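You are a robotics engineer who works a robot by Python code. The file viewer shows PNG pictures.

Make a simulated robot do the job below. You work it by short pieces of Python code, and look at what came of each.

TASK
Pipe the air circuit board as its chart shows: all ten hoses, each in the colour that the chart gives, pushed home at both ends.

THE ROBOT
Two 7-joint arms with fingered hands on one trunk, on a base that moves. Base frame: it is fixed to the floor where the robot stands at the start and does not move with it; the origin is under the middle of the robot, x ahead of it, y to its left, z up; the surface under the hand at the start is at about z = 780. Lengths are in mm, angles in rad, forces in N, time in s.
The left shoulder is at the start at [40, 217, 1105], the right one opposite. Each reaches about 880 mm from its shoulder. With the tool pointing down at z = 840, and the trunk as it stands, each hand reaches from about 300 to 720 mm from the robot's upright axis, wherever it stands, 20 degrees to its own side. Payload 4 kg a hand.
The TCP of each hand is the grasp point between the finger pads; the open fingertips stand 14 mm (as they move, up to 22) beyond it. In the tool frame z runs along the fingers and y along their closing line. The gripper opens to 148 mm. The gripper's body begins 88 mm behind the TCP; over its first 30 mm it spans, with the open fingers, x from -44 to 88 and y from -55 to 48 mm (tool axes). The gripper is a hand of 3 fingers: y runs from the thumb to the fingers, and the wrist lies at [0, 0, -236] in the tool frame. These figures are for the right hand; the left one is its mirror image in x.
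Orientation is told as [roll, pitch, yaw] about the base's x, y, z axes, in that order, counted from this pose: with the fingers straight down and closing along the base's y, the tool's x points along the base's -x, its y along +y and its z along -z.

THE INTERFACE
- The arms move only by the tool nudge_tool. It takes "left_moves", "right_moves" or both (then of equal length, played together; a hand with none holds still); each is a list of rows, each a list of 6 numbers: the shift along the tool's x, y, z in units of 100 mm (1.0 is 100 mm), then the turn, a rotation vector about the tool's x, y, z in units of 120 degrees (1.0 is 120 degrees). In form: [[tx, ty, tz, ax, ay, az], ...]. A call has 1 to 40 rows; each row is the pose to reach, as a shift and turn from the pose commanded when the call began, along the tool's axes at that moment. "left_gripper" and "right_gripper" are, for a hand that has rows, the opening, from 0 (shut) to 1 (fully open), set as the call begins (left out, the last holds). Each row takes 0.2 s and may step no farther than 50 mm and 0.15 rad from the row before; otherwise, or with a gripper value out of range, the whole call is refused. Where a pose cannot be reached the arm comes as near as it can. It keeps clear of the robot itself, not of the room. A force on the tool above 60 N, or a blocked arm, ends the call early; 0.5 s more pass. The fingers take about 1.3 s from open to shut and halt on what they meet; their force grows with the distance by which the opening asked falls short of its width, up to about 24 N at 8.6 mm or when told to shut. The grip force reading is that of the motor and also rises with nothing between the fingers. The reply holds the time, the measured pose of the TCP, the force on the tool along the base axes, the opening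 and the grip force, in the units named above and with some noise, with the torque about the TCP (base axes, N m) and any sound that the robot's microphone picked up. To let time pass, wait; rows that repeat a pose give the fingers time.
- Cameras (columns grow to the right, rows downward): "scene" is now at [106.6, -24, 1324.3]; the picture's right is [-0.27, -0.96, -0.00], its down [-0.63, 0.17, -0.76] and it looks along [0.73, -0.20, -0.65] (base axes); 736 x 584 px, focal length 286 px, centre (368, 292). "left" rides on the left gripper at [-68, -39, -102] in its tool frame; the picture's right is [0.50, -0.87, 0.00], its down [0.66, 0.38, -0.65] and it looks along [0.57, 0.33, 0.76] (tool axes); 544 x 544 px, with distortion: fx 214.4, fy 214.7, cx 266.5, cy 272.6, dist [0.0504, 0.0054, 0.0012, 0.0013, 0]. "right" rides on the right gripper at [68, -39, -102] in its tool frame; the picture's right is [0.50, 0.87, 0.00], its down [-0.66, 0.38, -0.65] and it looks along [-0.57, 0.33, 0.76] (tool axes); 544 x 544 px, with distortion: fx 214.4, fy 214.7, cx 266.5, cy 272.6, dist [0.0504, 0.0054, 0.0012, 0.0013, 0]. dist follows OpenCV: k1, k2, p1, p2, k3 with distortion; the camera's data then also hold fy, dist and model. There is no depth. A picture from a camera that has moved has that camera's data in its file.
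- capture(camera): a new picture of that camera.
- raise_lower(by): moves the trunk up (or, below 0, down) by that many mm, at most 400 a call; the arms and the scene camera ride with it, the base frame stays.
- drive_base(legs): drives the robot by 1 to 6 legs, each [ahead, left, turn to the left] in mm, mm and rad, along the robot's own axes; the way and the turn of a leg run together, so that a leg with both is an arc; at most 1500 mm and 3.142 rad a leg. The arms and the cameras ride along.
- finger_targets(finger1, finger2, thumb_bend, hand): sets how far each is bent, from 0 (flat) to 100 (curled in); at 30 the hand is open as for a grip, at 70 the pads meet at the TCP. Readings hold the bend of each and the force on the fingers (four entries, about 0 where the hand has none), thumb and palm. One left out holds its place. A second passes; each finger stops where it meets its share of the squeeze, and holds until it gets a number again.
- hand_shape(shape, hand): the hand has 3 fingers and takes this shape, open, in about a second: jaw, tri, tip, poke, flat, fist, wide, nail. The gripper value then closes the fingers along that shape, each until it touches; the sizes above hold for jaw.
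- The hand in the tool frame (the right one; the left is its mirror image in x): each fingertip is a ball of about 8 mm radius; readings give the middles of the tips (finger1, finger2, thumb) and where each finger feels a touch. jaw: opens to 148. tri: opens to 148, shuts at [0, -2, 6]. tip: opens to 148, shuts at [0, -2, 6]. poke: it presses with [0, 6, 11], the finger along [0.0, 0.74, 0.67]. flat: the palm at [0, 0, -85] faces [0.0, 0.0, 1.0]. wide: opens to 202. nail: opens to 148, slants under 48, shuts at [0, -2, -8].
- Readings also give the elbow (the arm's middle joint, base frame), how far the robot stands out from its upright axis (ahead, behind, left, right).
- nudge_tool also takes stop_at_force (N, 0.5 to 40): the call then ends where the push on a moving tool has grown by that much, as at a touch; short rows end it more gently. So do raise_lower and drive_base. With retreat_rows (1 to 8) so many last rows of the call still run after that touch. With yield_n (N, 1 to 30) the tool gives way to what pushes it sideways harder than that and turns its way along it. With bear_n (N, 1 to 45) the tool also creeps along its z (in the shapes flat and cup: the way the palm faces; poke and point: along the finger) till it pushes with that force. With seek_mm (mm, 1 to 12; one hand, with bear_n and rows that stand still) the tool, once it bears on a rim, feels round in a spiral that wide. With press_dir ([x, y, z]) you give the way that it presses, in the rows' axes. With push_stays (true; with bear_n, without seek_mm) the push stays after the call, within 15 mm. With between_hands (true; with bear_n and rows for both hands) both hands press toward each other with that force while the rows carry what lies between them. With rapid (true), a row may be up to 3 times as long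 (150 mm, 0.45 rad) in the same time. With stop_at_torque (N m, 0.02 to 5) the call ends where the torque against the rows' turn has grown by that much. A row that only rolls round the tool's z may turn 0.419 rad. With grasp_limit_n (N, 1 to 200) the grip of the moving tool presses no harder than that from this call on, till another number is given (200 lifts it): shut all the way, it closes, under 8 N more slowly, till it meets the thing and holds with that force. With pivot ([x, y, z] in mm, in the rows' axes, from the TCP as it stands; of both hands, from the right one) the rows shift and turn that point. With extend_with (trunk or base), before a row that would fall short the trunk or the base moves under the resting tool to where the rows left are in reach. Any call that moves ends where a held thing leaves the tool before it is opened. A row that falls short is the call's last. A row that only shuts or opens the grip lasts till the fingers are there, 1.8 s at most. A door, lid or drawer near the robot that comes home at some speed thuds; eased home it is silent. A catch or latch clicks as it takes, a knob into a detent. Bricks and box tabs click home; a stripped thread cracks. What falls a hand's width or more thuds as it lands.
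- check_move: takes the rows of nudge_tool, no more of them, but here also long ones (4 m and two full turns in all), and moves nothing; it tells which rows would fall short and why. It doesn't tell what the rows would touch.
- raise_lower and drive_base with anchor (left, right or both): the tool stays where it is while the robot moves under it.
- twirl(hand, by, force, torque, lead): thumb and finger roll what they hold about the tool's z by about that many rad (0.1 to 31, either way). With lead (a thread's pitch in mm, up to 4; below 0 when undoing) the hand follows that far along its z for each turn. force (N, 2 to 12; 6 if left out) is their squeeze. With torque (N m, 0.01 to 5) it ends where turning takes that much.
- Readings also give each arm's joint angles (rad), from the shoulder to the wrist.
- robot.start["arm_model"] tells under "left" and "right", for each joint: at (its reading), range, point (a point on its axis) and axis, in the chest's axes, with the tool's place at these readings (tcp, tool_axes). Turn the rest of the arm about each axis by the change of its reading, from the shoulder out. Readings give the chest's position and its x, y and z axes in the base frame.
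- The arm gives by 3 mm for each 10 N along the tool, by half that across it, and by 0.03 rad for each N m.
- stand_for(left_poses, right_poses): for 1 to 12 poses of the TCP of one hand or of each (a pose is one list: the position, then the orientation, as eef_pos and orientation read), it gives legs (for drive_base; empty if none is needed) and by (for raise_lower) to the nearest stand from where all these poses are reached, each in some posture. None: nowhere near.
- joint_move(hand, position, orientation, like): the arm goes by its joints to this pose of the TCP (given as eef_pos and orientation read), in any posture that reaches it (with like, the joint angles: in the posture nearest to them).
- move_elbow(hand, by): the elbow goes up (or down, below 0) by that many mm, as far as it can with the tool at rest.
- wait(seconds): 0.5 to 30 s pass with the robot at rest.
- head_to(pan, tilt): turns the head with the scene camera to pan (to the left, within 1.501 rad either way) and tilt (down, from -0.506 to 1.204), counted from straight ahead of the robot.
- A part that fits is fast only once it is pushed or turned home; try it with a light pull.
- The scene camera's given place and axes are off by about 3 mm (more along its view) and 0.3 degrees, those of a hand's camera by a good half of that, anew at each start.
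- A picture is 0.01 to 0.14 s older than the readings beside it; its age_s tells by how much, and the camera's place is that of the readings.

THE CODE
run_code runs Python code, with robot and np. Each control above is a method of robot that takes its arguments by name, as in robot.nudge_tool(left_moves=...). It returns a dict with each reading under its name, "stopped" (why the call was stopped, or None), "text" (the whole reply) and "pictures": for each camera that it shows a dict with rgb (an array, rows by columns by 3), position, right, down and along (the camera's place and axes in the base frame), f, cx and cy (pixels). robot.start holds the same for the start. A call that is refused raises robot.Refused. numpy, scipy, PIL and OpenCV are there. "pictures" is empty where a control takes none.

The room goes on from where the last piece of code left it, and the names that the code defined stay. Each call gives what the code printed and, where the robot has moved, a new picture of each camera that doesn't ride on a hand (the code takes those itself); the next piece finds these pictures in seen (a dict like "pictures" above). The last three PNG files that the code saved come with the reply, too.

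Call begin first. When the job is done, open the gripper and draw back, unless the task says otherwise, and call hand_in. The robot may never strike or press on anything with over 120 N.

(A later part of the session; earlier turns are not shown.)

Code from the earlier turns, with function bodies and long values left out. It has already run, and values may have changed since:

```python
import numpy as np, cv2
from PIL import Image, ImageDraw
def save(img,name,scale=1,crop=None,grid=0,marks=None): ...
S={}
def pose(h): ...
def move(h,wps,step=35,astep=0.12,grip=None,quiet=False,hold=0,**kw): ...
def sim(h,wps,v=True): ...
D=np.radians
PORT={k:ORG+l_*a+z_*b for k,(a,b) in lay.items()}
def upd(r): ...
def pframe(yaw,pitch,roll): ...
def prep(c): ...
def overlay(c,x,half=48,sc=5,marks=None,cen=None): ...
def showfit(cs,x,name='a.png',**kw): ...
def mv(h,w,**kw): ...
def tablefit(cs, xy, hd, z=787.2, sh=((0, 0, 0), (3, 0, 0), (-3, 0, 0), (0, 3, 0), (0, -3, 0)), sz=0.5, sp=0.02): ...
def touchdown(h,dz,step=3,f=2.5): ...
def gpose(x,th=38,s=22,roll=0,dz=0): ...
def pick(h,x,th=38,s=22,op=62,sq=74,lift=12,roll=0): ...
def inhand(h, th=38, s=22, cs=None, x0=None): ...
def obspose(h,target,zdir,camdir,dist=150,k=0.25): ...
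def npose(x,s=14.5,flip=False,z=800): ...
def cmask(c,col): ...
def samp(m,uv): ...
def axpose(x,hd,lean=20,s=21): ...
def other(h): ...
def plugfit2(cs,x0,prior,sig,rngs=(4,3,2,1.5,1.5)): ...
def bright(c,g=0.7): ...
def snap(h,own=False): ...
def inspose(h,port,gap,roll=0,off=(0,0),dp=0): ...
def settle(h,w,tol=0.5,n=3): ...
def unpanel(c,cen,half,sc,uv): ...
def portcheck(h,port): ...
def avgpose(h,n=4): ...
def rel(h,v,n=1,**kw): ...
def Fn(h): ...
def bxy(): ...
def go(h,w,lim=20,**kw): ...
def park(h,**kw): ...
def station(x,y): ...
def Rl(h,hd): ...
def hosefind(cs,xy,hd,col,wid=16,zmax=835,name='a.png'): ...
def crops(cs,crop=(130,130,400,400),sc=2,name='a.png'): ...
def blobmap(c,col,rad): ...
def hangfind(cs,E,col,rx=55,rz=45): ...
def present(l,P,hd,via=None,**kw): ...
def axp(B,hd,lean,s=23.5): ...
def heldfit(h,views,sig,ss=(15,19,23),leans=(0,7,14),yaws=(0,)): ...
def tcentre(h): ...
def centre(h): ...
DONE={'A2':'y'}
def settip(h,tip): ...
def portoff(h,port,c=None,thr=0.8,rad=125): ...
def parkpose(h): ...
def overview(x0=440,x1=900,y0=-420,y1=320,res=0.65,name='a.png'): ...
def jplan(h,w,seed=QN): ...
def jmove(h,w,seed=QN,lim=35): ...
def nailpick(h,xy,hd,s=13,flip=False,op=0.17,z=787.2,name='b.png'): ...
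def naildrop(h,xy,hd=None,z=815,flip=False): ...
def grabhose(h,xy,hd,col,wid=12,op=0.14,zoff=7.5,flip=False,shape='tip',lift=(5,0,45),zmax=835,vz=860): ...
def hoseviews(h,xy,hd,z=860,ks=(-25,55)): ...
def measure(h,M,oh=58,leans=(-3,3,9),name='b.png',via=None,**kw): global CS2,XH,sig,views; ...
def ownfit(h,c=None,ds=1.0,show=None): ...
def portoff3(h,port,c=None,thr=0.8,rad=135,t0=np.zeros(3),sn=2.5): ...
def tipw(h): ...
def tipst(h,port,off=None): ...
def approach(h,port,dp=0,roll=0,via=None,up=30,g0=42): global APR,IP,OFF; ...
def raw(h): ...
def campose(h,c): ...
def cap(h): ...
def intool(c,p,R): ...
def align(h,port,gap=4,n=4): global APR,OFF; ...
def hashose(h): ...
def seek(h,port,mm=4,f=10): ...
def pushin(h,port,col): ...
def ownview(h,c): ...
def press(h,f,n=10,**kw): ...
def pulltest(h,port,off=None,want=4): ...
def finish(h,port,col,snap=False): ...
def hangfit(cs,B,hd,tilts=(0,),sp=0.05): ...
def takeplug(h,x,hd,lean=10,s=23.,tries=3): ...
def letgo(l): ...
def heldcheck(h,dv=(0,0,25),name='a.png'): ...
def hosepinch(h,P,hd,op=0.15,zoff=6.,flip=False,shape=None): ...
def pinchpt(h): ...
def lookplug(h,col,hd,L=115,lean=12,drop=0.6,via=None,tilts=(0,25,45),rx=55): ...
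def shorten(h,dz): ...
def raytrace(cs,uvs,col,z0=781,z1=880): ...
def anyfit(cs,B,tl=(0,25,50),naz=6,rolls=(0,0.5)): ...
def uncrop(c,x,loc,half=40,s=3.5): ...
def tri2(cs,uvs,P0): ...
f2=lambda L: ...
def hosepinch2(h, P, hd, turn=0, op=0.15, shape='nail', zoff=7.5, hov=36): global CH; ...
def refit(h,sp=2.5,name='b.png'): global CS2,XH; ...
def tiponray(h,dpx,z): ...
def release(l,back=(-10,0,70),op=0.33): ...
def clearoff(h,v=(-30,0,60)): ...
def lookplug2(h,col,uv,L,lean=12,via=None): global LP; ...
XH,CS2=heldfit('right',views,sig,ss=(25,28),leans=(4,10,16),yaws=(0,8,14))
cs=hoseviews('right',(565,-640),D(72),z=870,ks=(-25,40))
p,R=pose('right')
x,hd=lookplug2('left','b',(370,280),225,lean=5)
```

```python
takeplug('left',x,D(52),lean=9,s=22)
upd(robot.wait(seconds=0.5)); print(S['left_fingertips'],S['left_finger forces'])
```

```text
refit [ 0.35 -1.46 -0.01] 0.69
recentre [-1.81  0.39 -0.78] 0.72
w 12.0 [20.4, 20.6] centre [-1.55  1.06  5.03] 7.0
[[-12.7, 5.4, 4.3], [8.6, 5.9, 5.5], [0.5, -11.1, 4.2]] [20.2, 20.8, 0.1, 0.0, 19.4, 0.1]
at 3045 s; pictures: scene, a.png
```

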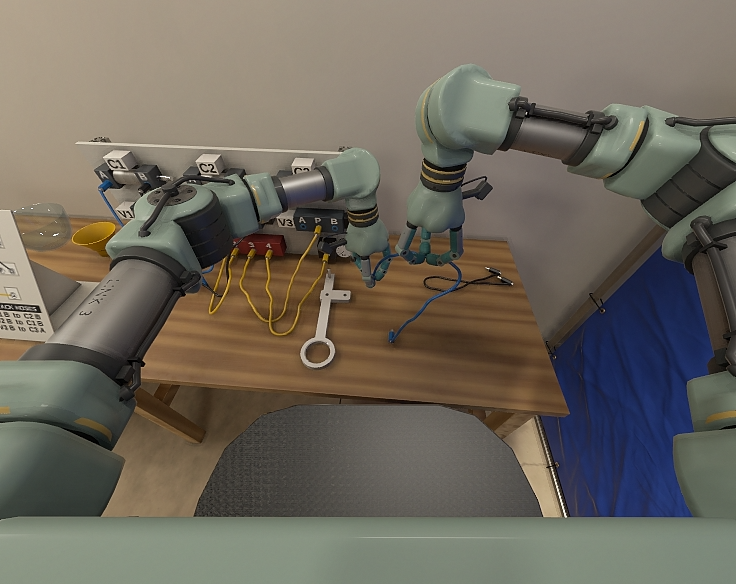

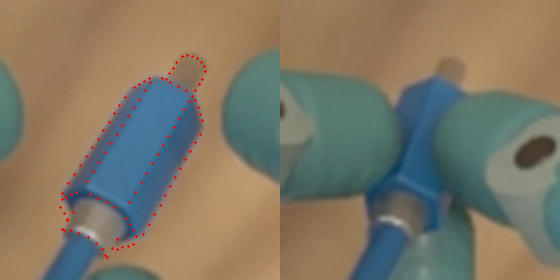

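```python
release('right',(-10,-50,60),op=0.36); cl=cap('right'); save(bright(cl,0.8),'a.png',0.6)
p,R=pose('right'); go('right',(p+[-10,-30,10],Rl('right',D(70))))
p,R=pose('left'); go('left',(p+[0,20,50],R),step=15)
station(105,-400)
measure('left',(680,-385,940),oh=48,leans=(0,8,16))
refit('left',sp=1.0)
```

```text
base [ 105.  -401.2] -0.004 
top [(np.float64(0.49), [-1.9, -3.4, 39.2]), (np.float64(0.48), [-2.1, -5.3, 36.8]), (np.float64(0.48), [-2.2, -6.5, 37.7])]
held: s 23.3 yaw 0.8 pitch 8.1 score 0.45 shifts [ 0.27 -0.3   0.32 -0.09 -0.12 -0.09] tip [-2.19 -3.09 39.55]
right [1.203, 0.911, -1.461, 2.065, 0.761, -0.552, 1.663]
top [(0.47, [-3.8, -3.5, 38.6]), (0.46, [-3.5, -3.5, 38.3]), (0.45, [-2.4, -3.3, 39.3]), (0.45, [-2.2, -3.1, 39.7])]
yaw 2.5 pitch 10.4 shifts [-0.08  0.34 -0.36 -0.55 -0.01 -0.12] tip [-3.83 -3.48 38.6 ] centre [-1.24  1.85  4.75]
at 3083 s; pictures: scene, a.png, b.png
```

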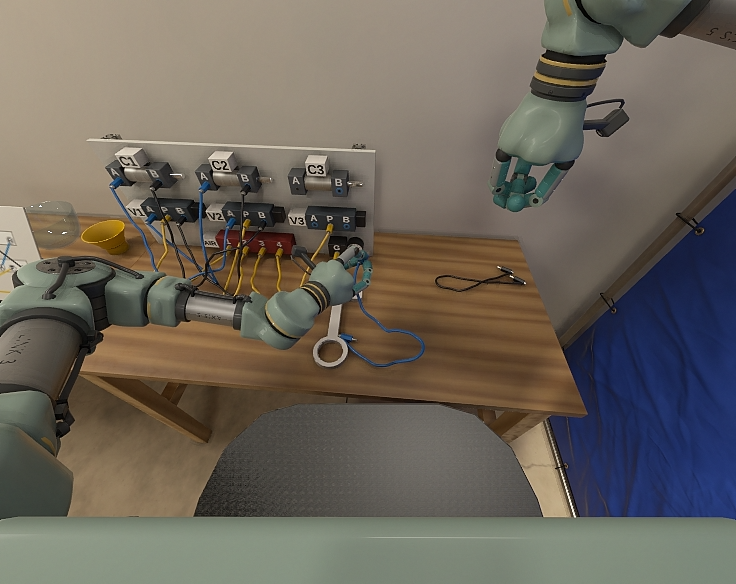

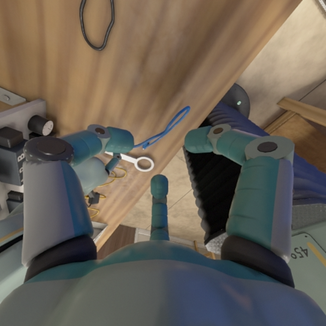

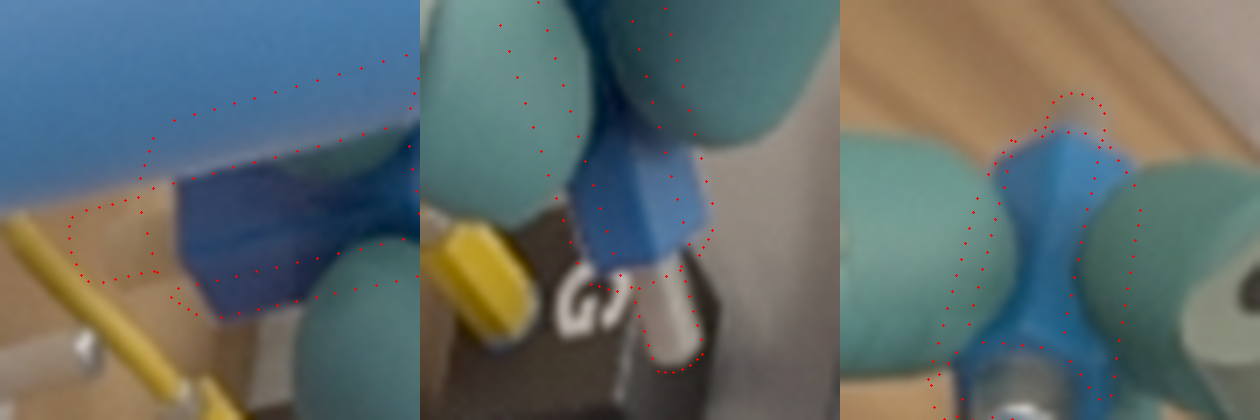

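```python
XH=np.array(XH); XH[:3]-=3*pframe(*XH[3:6])[:,0]
refit('left',sp=1.5)
```

```text
top [(0.49, [-3.5, -3.7, 37.1]), (0.47, [-2.0, -4.5, 35.8]), (0.47, [-3.7, -3.8, 37.1]), (0.45, [-2.3, -4.5, 36.1])]
yaw 2.7 pitch 9.2 shifts [ 0.32  0.39 -0.55 -0.3   0.01 -0.17] tip [-3.54 -3.73 37.15] centre [-1.24  1.85  4.75]
at 3083 s; pictures: b.png
```

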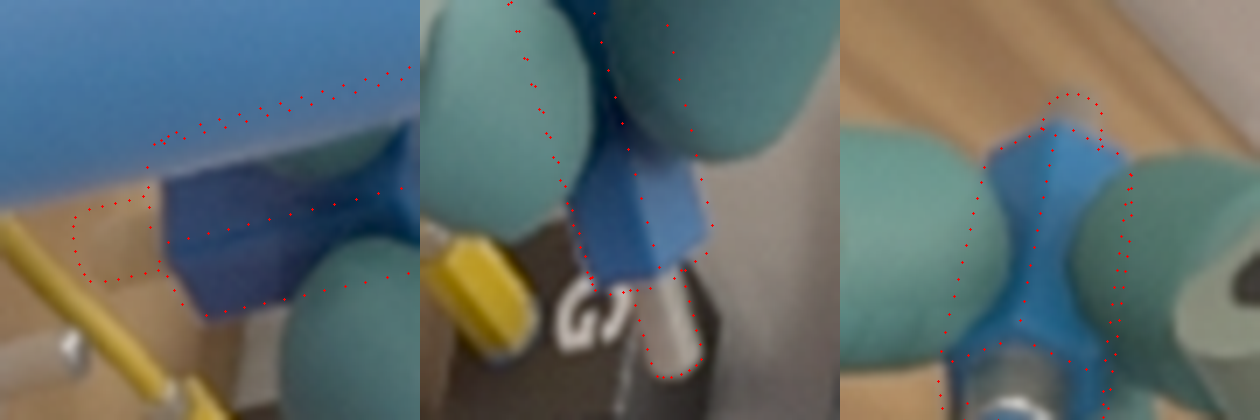

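```python
station(125,-310)
approach('left','V3A',dp=0,up=10)
ok=pushin('left','V3A','b'); print(ok,DONE)
```

```text
base [ 123.1 -310.3] 0.007 
off3 n,l,z [ 0.81  0.83 -0.52] ['V3A', 'C3B'] res 0.24
no rings
  err n,l,z [ 1.63  0.75 -1.84]
no rings
  err n,l,z [-0.33  1.15  1.17]
tip depth 5.8 lat -0.2 z 1.3 F [-1.7  0.3  0.8]
press 19 heard: snap tip depth 12.5 lat -0.9 z -0.0 F [-13.    1.7   1.8]
press 21  tip depth 12.7 lat -0.8 z -0.0 F [-20.5   2.8   3.1]
tip depth 11.0 lat -0.7 z -1.0 F [4.2 0.1 0.6]
pull ok True
True {'A2': 'y', 'A1': 'y', 'V1A': 'b', 'V1P': 'y', 'V1B': 'k', 'A3': 'y', 'V2A': 'b', 'C1A': 'b', 'C2A': 'b', 'G': 'y', 'V3P': 'y', 'V2P': 'y', 'A4': 'y', 'V2B': 'k', 'C1B': 'k', 'C2B': 'k', 'V3A': 'b'}
at 3116 s; pictures: scene, a.png
```

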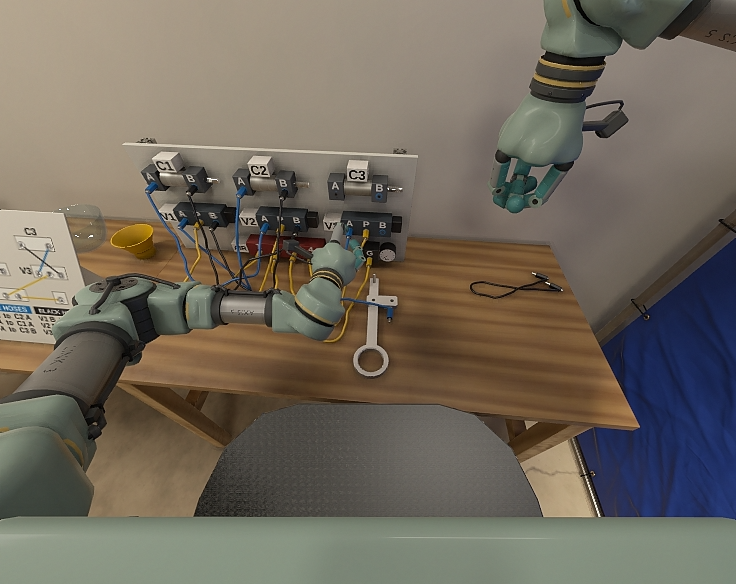

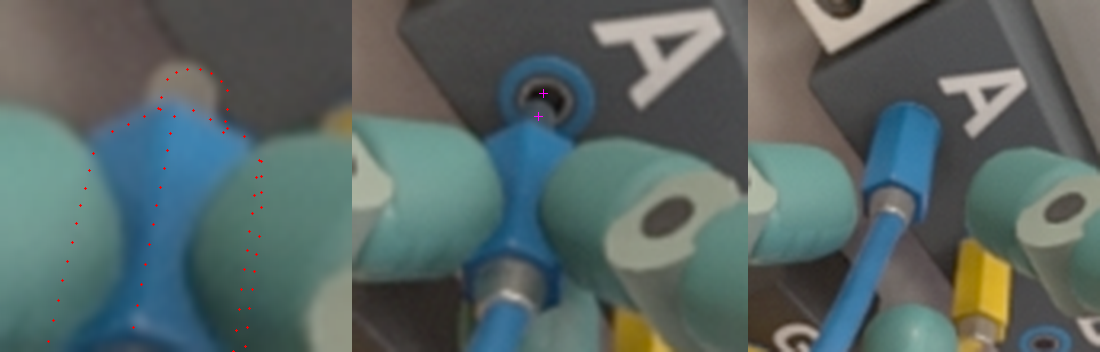

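```python
save(bright(cap('left'),0.8),'b.png',0.9)
clearoff('left',(-20,10,70)); station(110,-330); park('right')
overview(420,900,-750,-50,res=0.65,name='a.png')
print(S['left_joint angles'],S['right_joint angles'],S['chest position'])
```

```text
base [ 110.7 -330.6] -0.001 
[2.1, 0.838, -1.548, 2.199, 2.569, -2.36, -0.344] [2.271, 0.833, -1.763, 2.204, 2.463, -2.138, -0.494] [116.2, -329.6, 1162.0]
at 3127 s; pictures: scene, b.png, a.png
```

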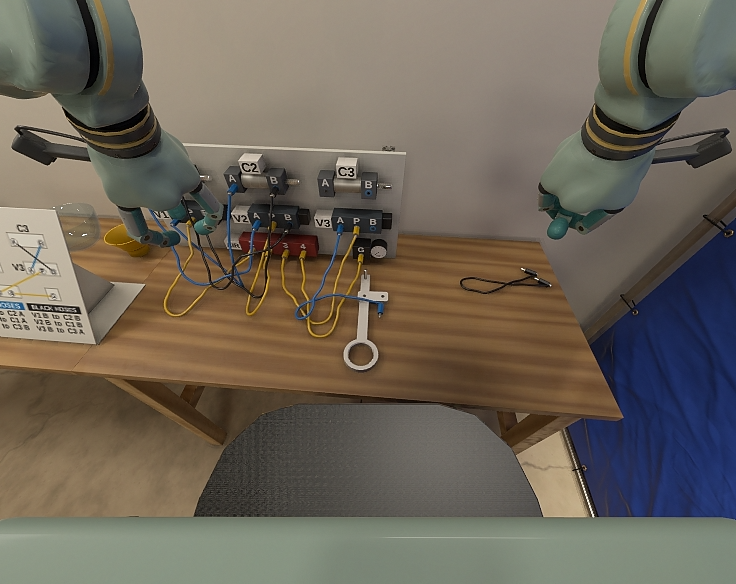

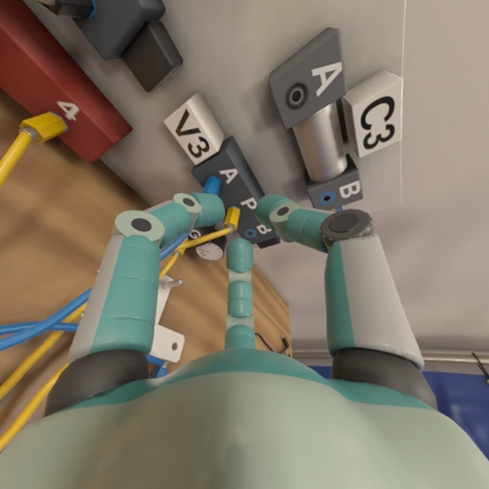

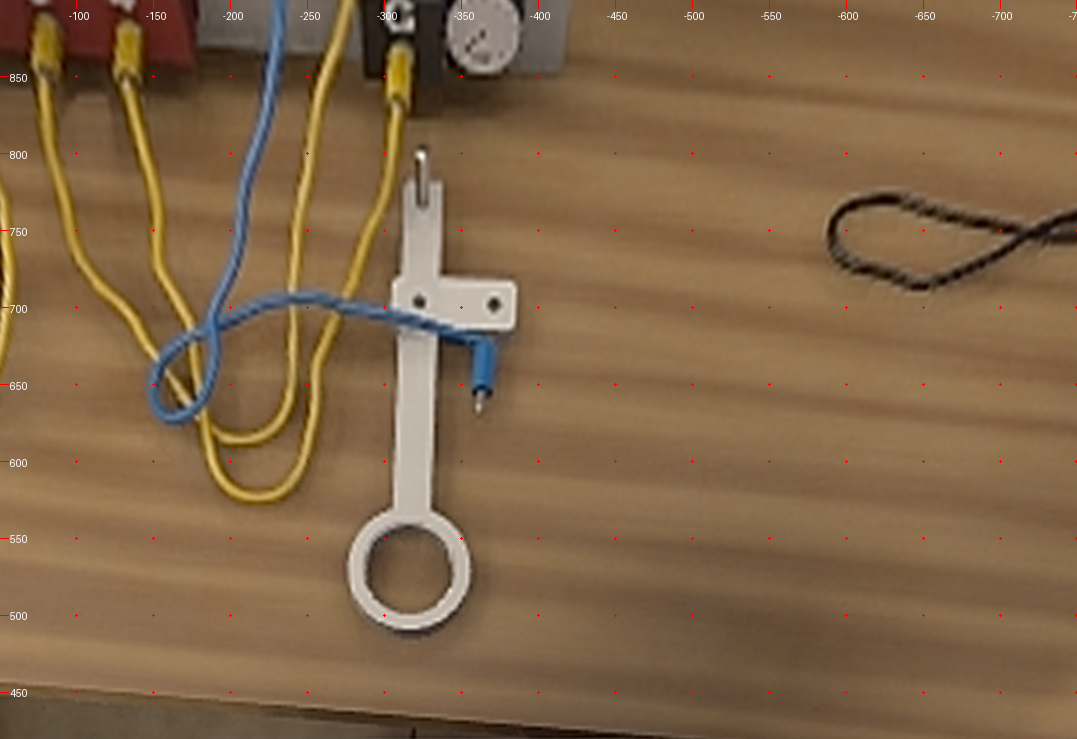

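```python
import inspect
s=overview(450,950,-900,-100,res=0.8,name='a.png'); save(bright(s),'b.png') if False else Image.fromarray(bright(s)['rgb'] if isinstance(bright(s),dict) else bright(s)).resize((1472,1168),Image.LANCZOS).save('b.png')
print(S['left_eef_pos'] if 'left_eef_pos' in S else list(S.keys()))
print({k:np.round(v,1) for k,v in PORT.items()}); print(DONE)
```

```text
[542.8, -73.7, 1129.7]
{'A1': array([849.5,   2.1, 820.5]), 'A2': array([845.3, -47.7, 820.5]), 'A3': array([841.1, -97.5, 820.5]), 'A4': array([ 837. , -147.4,  820.5]), 'G': array([ 823.3, -311.3,  820.5]), 'V1A': array([864.2, 178.6, 915.7]), 'V1P': array([860.7, 136.7, 915.7]), 'V1B': array([857.2,  94.9, 915.7]), 'C1A': array([ 866.6,  207.1, 1015.7]), 'C1B': array([ 858.2,  107.2, 1015.7]), 'V2A': array([845.9, -40.6, 915.7]), 'V2P': array([842.4, -82.5, 915.7]), 'V2B': array([ 838.9, -124.3,  915.7]), 'C2A': array([ 848.3,  -12.1, 1015.7]), 'C2B': array([ 839.9, -112. , 1015.7]), 'V3A': array([ 827.6, -259.9,  915.7]), 'V3P': array([ 824.1, -301.7,  915.7]), 'V3B': array([ 820.6, -343.6,  915.7]), 'C3A': array([ 829.9, -231.4, 1015.7]), 'C3B': array([ 821.6, -331.2, 1015.7])}
{'A2': 'y', 'A1': 'y', 'V1A': 'b', 'V1P': 'y', 'V1B': 'k', 'A3': 'y', 'V2A': 'b', 'C1A': 'b', 'C2A': 'b', 'G': 'y', 'V3P': 'y', 'V2P': 'y', 'A4': 'y', 'V2B': 'k', 'C1B': 'k', 'C2B': 'k', 'V3A': 'b'}
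at 3127 s; pictures: scene, a.png, b.png
```

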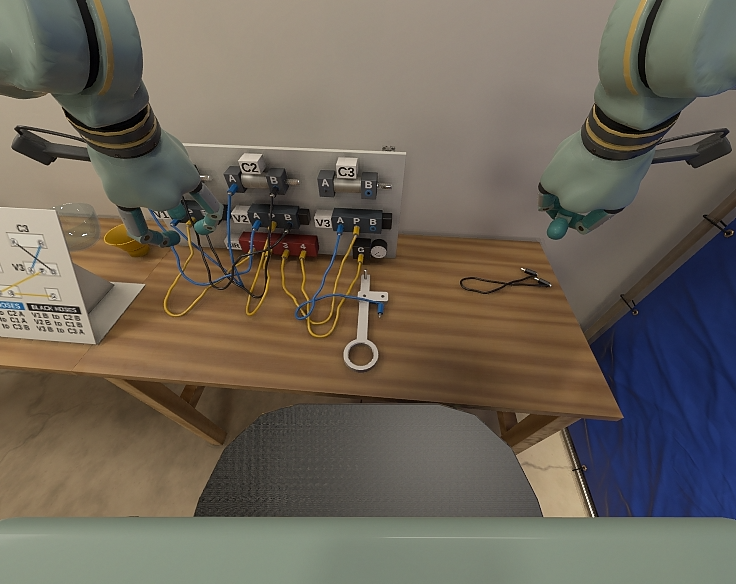

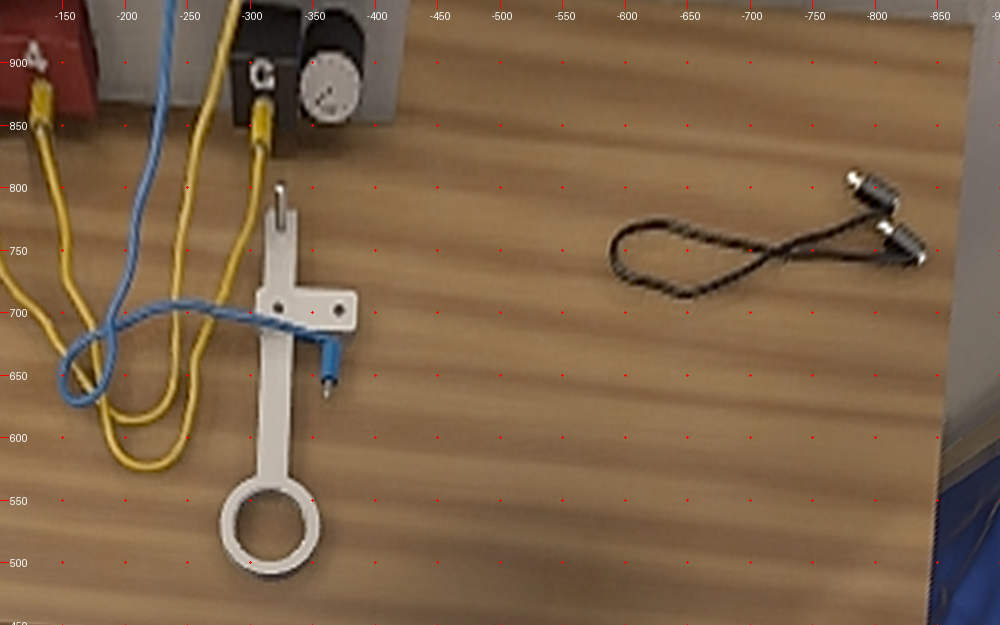

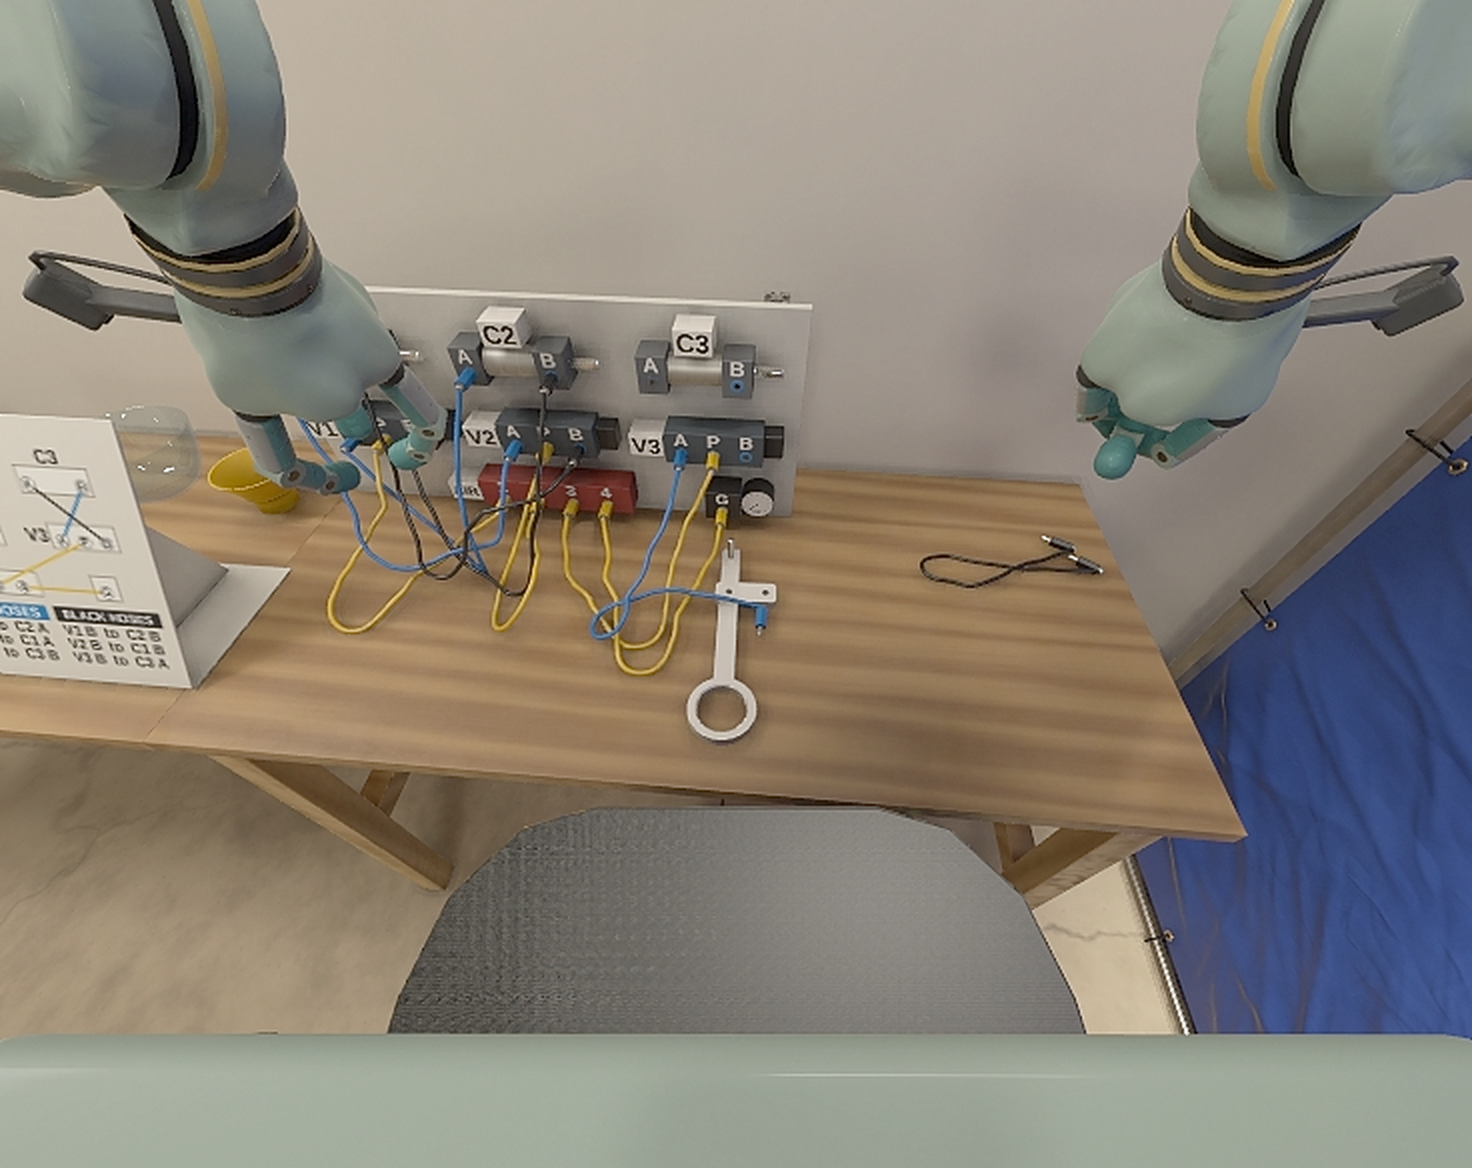

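```python
import types
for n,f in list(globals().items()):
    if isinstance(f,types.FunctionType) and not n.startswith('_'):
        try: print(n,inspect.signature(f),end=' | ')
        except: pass
print()
np.set_printoptions(suppress=True,precision=2)
for hd in (-65,0,85): print(hd,Rl('right',D(hd)).T)
print(pose('right'),S['right_joints'] if 'right_joints' in S else [k for k in S if 'right' in k])
print([j['range'] for j in robot.start['arm_model']['right']['joints']] if 'joints' in robot.start['arm_model']['right'] else robot.start['arm_model']['right'].keys())
```

```text
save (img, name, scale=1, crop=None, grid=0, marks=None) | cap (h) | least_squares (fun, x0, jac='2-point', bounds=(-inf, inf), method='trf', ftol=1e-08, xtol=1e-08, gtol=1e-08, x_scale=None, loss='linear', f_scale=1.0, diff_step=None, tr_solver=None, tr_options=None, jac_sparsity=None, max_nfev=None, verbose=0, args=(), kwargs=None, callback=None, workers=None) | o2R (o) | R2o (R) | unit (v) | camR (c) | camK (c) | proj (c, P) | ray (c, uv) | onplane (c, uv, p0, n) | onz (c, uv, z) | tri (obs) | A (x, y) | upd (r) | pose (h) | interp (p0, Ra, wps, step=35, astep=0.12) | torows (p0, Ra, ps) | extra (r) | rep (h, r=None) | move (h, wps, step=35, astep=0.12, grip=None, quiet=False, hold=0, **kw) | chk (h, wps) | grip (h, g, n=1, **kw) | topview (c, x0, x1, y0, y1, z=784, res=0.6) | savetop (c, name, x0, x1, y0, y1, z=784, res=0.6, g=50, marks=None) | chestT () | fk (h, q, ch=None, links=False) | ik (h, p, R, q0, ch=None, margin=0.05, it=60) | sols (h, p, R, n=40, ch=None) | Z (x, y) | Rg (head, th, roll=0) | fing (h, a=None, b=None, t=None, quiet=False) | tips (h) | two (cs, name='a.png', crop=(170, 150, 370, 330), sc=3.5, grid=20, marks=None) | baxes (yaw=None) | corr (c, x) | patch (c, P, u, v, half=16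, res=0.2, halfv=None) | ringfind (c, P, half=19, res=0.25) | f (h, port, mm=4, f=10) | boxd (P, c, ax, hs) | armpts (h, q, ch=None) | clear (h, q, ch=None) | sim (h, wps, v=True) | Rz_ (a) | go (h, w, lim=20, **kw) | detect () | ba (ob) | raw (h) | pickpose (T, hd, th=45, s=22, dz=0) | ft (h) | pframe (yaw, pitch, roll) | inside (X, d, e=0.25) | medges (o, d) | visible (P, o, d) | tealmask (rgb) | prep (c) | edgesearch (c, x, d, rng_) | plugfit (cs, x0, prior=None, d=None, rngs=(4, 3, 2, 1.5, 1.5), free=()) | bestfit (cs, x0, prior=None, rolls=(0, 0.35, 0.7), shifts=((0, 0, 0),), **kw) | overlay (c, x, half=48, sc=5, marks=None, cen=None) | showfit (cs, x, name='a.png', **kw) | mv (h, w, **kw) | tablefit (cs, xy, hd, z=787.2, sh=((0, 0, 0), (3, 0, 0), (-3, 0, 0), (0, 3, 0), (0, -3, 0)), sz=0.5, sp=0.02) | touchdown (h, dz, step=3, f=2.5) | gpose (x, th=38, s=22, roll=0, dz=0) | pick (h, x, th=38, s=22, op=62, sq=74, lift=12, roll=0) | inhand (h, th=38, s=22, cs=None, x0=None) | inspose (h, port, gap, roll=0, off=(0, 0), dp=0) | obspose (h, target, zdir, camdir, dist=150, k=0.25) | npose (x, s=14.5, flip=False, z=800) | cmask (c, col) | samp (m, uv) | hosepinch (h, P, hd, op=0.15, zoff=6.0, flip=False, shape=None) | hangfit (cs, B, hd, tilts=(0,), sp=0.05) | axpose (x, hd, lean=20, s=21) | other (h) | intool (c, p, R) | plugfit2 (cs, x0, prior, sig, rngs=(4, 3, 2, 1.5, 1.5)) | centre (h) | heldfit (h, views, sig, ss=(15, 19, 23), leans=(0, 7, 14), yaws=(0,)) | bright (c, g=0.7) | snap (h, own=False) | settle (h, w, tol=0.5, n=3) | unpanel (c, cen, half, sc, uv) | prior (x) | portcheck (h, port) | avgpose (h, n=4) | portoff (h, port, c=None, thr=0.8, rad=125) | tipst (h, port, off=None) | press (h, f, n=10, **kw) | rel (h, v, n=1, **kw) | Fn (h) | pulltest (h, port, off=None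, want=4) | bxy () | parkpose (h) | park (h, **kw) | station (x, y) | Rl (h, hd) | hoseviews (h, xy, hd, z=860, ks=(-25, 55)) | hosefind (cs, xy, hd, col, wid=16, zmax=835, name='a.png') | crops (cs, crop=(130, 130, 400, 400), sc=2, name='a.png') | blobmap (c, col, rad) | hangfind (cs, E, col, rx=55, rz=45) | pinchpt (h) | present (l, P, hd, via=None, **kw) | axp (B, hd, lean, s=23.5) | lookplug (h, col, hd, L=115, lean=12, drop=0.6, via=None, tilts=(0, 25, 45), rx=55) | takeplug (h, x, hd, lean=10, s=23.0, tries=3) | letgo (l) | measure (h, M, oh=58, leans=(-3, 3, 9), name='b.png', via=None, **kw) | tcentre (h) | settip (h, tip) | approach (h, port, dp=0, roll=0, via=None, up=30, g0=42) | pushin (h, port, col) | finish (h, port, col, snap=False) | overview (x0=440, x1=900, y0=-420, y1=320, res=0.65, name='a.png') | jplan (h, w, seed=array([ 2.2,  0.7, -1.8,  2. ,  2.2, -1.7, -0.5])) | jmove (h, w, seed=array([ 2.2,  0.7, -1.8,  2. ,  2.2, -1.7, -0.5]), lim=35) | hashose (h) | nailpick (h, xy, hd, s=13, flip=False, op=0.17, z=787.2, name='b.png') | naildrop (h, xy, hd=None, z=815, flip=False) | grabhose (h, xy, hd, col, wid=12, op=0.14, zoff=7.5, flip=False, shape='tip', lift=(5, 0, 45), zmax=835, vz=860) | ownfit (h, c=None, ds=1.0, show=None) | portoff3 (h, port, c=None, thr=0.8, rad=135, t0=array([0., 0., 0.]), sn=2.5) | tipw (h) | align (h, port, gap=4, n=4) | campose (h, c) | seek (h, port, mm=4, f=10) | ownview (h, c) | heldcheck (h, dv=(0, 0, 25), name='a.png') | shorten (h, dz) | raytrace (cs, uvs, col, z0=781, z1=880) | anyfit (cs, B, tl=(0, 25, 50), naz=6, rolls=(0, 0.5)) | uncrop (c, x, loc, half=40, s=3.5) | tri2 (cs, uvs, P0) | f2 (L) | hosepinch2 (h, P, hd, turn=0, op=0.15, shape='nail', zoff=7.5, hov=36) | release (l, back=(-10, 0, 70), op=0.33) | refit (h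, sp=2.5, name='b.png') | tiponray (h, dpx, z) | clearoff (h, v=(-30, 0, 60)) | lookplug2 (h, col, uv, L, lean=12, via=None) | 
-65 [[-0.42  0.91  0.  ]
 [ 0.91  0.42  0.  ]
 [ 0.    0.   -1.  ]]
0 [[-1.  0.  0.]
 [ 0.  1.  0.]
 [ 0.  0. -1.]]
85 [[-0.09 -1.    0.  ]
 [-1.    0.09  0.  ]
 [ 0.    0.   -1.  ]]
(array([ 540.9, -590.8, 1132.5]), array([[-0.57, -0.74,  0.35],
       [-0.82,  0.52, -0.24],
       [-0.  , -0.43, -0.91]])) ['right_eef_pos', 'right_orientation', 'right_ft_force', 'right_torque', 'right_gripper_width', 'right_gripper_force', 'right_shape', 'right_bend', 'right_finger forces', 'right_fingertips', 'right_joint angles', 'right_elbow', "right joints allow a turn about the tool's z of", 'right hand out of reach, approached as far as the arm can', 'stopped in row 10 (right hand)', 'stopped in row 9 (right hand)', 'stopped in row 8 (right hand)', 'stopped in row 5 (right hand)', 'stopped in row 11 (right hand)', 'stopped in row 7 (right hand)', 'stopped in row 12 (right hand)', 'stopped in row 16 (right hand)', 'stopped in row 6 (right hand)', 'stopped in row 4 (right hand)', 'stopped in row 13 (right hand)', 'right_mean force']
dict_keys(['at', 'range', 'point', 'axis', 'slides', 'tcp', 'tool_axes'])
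at 3127 s; pictures: none, as the robot has not moved
```

```python
station(110,-440)
h='right'
for hd in (-63,-30,-3,30,57,117):
    print(hd); 
    try: print(sim(h,[(np.array([690,-680,950.]),Rl(h,D(hd))),(np.array([730,-692,870.]),Rl(h,D(hd))),(np.array([730,-692,785.]),Rl(h,D(hd)))]))
    except Exception as e: print(e)
print(robot.start['arm_model']['right']['range'])
```

```text
base [ 110.9 -438.8] -0.003 
-63
sim q [ 1.52  0.45 -2.04  1.    2.19 -1.34  0.41] err [0.02 0.  ] {'board': 227, 'chart': 893, 'table': 70, 'tarp': 193, 'wall': 190, 'arm': 283}
(array([ 1.52,  0.45, -2.04,  1.  ,  2.19, -1.34,  0.41]), (np.float64(0.0170403801762507), np.float64(3.5217384674785744e-05)), {'board': 227, 'chart': 893, 'table': 70, 'tarp': 193, 'wall': 190, 'arm': 283})
-30
sim q [ 1.46  0.48 -1.89  1.    2.1  -1.43 -0.12] err [0.02 0.  ] {'board': 227, 'chart': 900, 'table': 70, 'tarp': 192, 'wall': 190, 'arm': 287}
(array([ 1.46,  0.48, -1.89,  1.  ,  2.1 , -1.43, -0.12]), (np.float64(0.0164929828636382), np.float64(3.1475842059956356e-05)), {'board': 227, 'chart': 900, 'table': 70, 'tarp': 192, 'wall': 190, 'arm': 287})
-3
sim q [ 1.41  0.49 -1.77  1.    2.04 -1.5  -0.56] err [0.02 0.  ] {'board': 227, 'chart': 905, 'table': 70, 'tarp': 192, 'wall': 190, 'arm': 290}
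(array([ 1.41,  0.49, -1.77,  1.  ,  2.04, -1.5 , -0.56]), (np.float64(0.016339968111105895), np.float64(4.603936073599373e-05)), {'board': 227, 'chart': 905, 'table': 70, 'tarp': 192, 'wall': 190, 'arm': 290})
30
sim q [ 1.35  0.49 -1.62  1.    1.96 -1.59 -1.1 ] err [0.03 0.  ] {'board': 227, 'chart': 911, 'table': 70, 'tarp': 190, 'wall': 190, 'arm': 295}
(array([ 1.35,  0.49, -1.62,  1.  ,  1.96, -1.59, -1.1 ]), (np.float64(0.02909500969627774), np.float64(8.210449461487977e-05)), {'board': 227, 'chart': 911, 'table': 70, 'tarp': 190, 'wall': 190, 'arm': 295})
57
sim q [ 1.3   0.49 -1.5   1.    1.91 -1.66 -1.55] err [0.04 0.  ] {'board': 227, 'chart': 913, 'table': 70, 'tarp': 187, 'wall': 189, 'arm': 297}
(array([ 1.3 ,  0.49, -1.5 ,  1.  ,  1.91, -1.66, -1.55]), (np.float64(0.04260198620448997), np.float64(7.0902288633853e-05)), {'board': 227, 'chart': 913, 'table': 70, 'tarp': 187, 'wall': 189, 'arm': 297})
117
sim q [ 1.19  0.47 -1.23  1.    1.78 -1.83 -2.55] err [0.03 0.  ] {'board': 226, 'chart': 914, 'table': 70, 'tarp': 181, 'wall': 152, 'arm': 299}
(array([ 1.19,  0.47, -1.23,  1.  ,  1.78, -1.83, -2.55]), (np.float64(0.03134926733317086), np.float64(4.256574923299634e-05)), {'board': 226, 'chart': 914, 'table': 70, 'tarp': 181, 'wall': 152, 'arm': 299})
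[[-1.15192, 2.96706], [-0.40143, 2.56563], [-2.56563, 2.56563], [0.03491, 2.51327], [-2.86234, 2.86234], [-2.86234, 2.86234], [-3.00197, 3.00197]]
at 3129 s; pictures: scene
```

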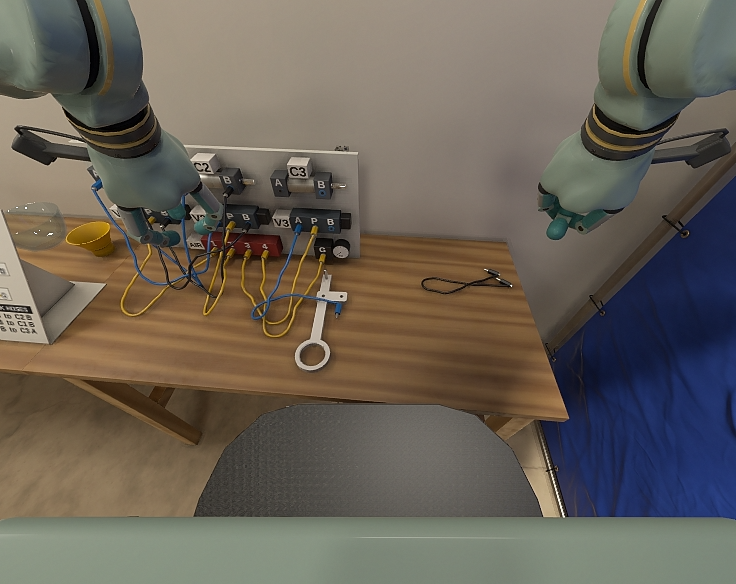

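```python
h='right'
upd(robot.hand_shape(shape='tip',hand=h))
go(h,[(np.array([620,-640,1040.]),Rl(h,D(0))),(np.array([700,-680,960.]),Rl(h,D(-63)))],grip=0.7)
xy=(727,-685); hd=D(-63)
cs=hoseviews(h,xy,hd,z=870,ks=(-25,40))
P,hh=hosefind(cs,xy,hd,'k',wid=12,zmax=815,name='b.png'); print(P,np.degrees(hh))
Image.fromarray(np.hstack([bright(c)['rgb'] for c in cs])).save('a.png')
```

```text
hose [ 727. -685.  785.] hd -63 slope -0.15 score 0.55
[ 727. -685.  785.] -63.0
at 3138 s; pictures: scene, b.png, a.png
```

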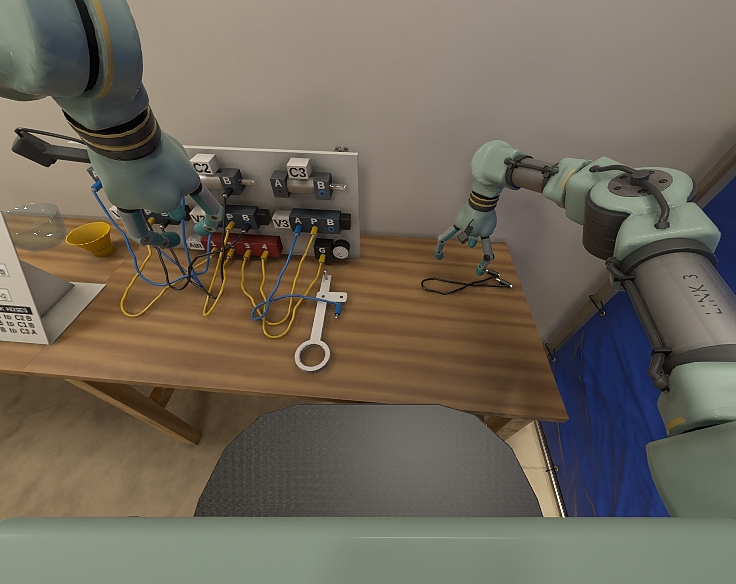

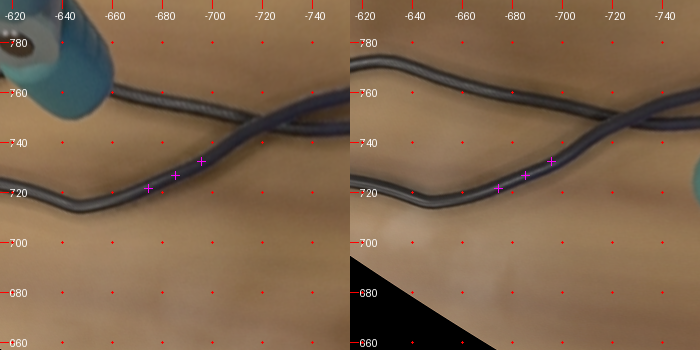

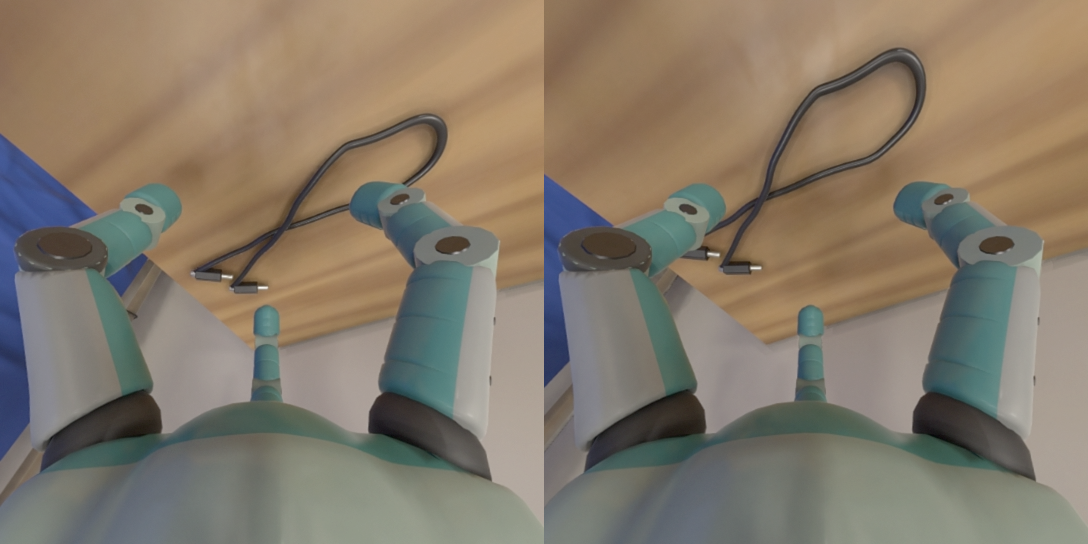

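```python
P=np.array([724.,-678.5,784]); hh=D(-65)
hosepinch2(h,P,hh,turn=0,op=0.16)
p,R=pose(h); move(h,(p+[0,0,30],R),step=8); upd(robot.wait(seconds=0.5))
print(S[h+'_gripper_width'],S[h+'_fingertips'])
Image.fromarray(np.hstack([bright(CH)['rgb'],bright(cap(h))['rgb']])).save('a.png')
```

```text
nail down [ 0.98  0.03 -0.1 ]
w 3.9 12.4 [[9.4, 5.7, -6.8], [-10.9, 5.6, -8.3], [-0.3, -9.9, -7.9]]
right p [ 727.2 -678.8  811.6] o [0.001, -0.003, -1.132] F [0.1, -0.3, -0.6] w 4.3 gf 11.6 | right joints allow a turn about the tool's z of: [2.618, -3.665]
4.3 [[9.5, 5.6, -6.5], [-10.9, 5.6, -8.3], [-0.3, -9.9, -7.9]]
at 3152 s; pictures: scene, a.png
```

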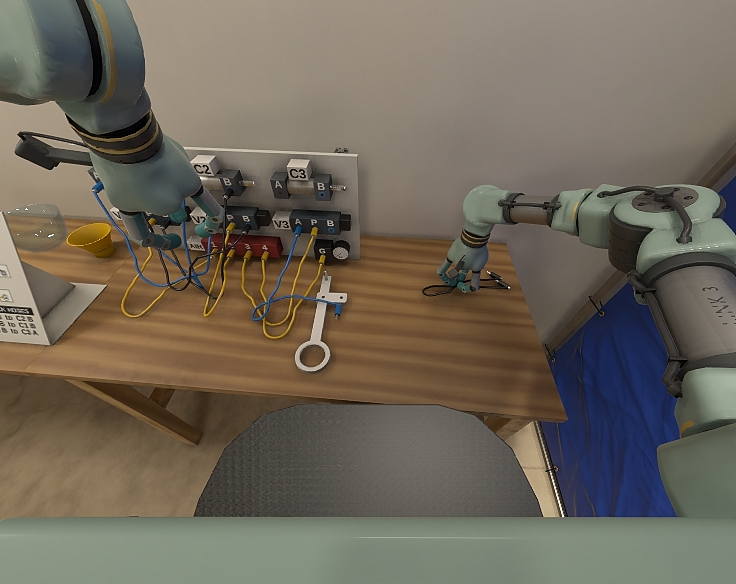

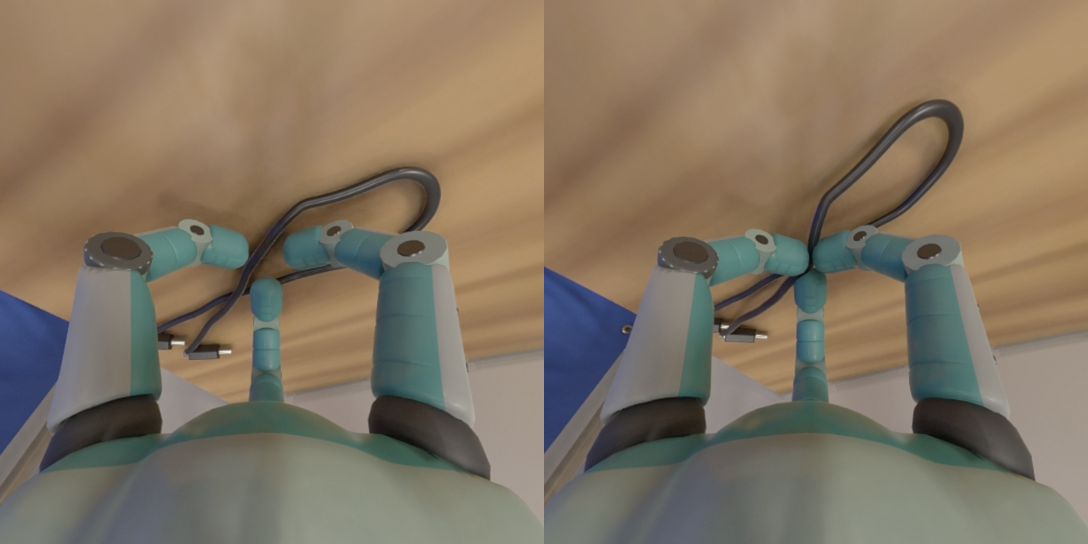

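```python
go(h,[(np.array([715,-650,870.]),Rl(h,D(-63))),(np.array([690,-610,940.]),Rl(h,D(-50)))],step=10,astep=0.08)
upd(robot.wait(seconds=0.5)); s1=cap('scene')
go(h,[(np.array([665,-590,985.]),Rl(h,D(10)))],step=10,astep=0.08)
upd(robot.wait(seconds=0.5)); s2=cap('scene')
go(h,[(np.array([660,-570,985.]),Rl(h,D(85)))],step=10,astep=0.08)
upd(robot.wait(seconds=1)); s3=cap('scene')
print(S[h+'_gripper_width'],S[h+'_fingertips'])
def sc3(ss,box,k=3,name='a.png'):
    ims=[np.array(Image.fromarray(bright(s)['rgb']).crop(box).resize(((box[2]-box[0])*k,(box[3]-box[1])*k),Image.LANCZOS)) for s in ss]
    Image.fromarray(np.hstack(ims)).save(name)
sc3([s1,s2,s3],(340,170,540,370),k=3)
```

```text
4.3 [[9.6, 4.6, -8.9], [-9.3, 5.0, -8.5], [-0.3, -9.9, -7.9]]
at 3166 s; pictures: scene, a.png
```

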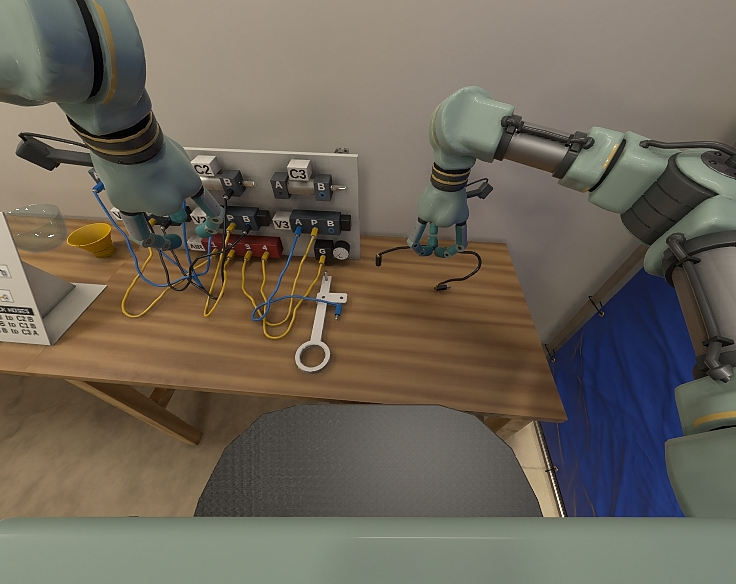

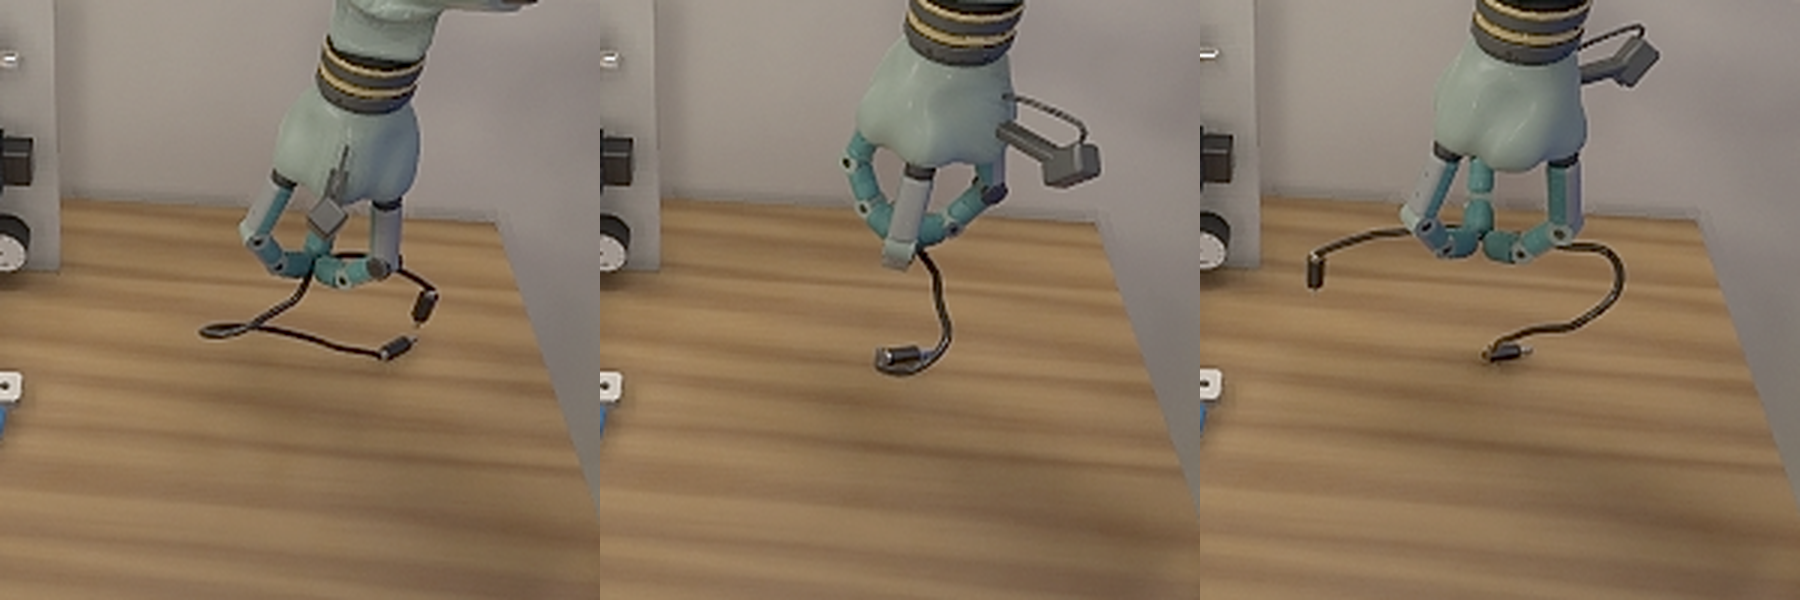

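```python
h='left'
x,hd=lookplug2(h,'k',(378.3,260.5),150,lean=12); print(x,np.degrees(hd))
```

```text
guess [ 728.6  -465.91  893.99] 57
NOT MOVED left {'board': 17, 'chart': 386, 'table': 266, 'tarp': 756, 'wall': 171, 'arm': 105} [0.12 0.  ]
Traceback (most recent call last):
  File "code281", line 2, in <module>
    x,hd=lookplug2(h,'k',(378.3,260.5),150,lean=12); print(x,np.degrees(hd))
         ~~~~~~~~~^^^^^^^^^^^^^^^^^^^^^^^^^^^^^^^^^
  File "code246", line 8, in lookplug2
    go(h,(via or [])+[(w1[0]+d*50+[0,0,30],R),w1],grip=0.55); upd(robot.wait(seconds=0.5)); c1=cap(h); sc=cap('scene')
    ~~^^^^^^^^^^^^^^^^^^^^^^^^^^^^^^^^^^^^^^^^^^^^^^^^^^^^^^
RuntimeError: clearance
at 3166 s; pictures: none, as the robot has not moved
```

```python
go('right',[(np.array([650,-575,985.]),Rl('right',D(102)))],step=10,astep=0.08)
upd(robot.wait(seconds=1)); s3=cap('scene'); save(bright(s3)['rgb'],'a.png',scale=4,crop=(330,200,530,340),grid=20)
```

```text
at 3169 s; pictures: scene, a.png
```

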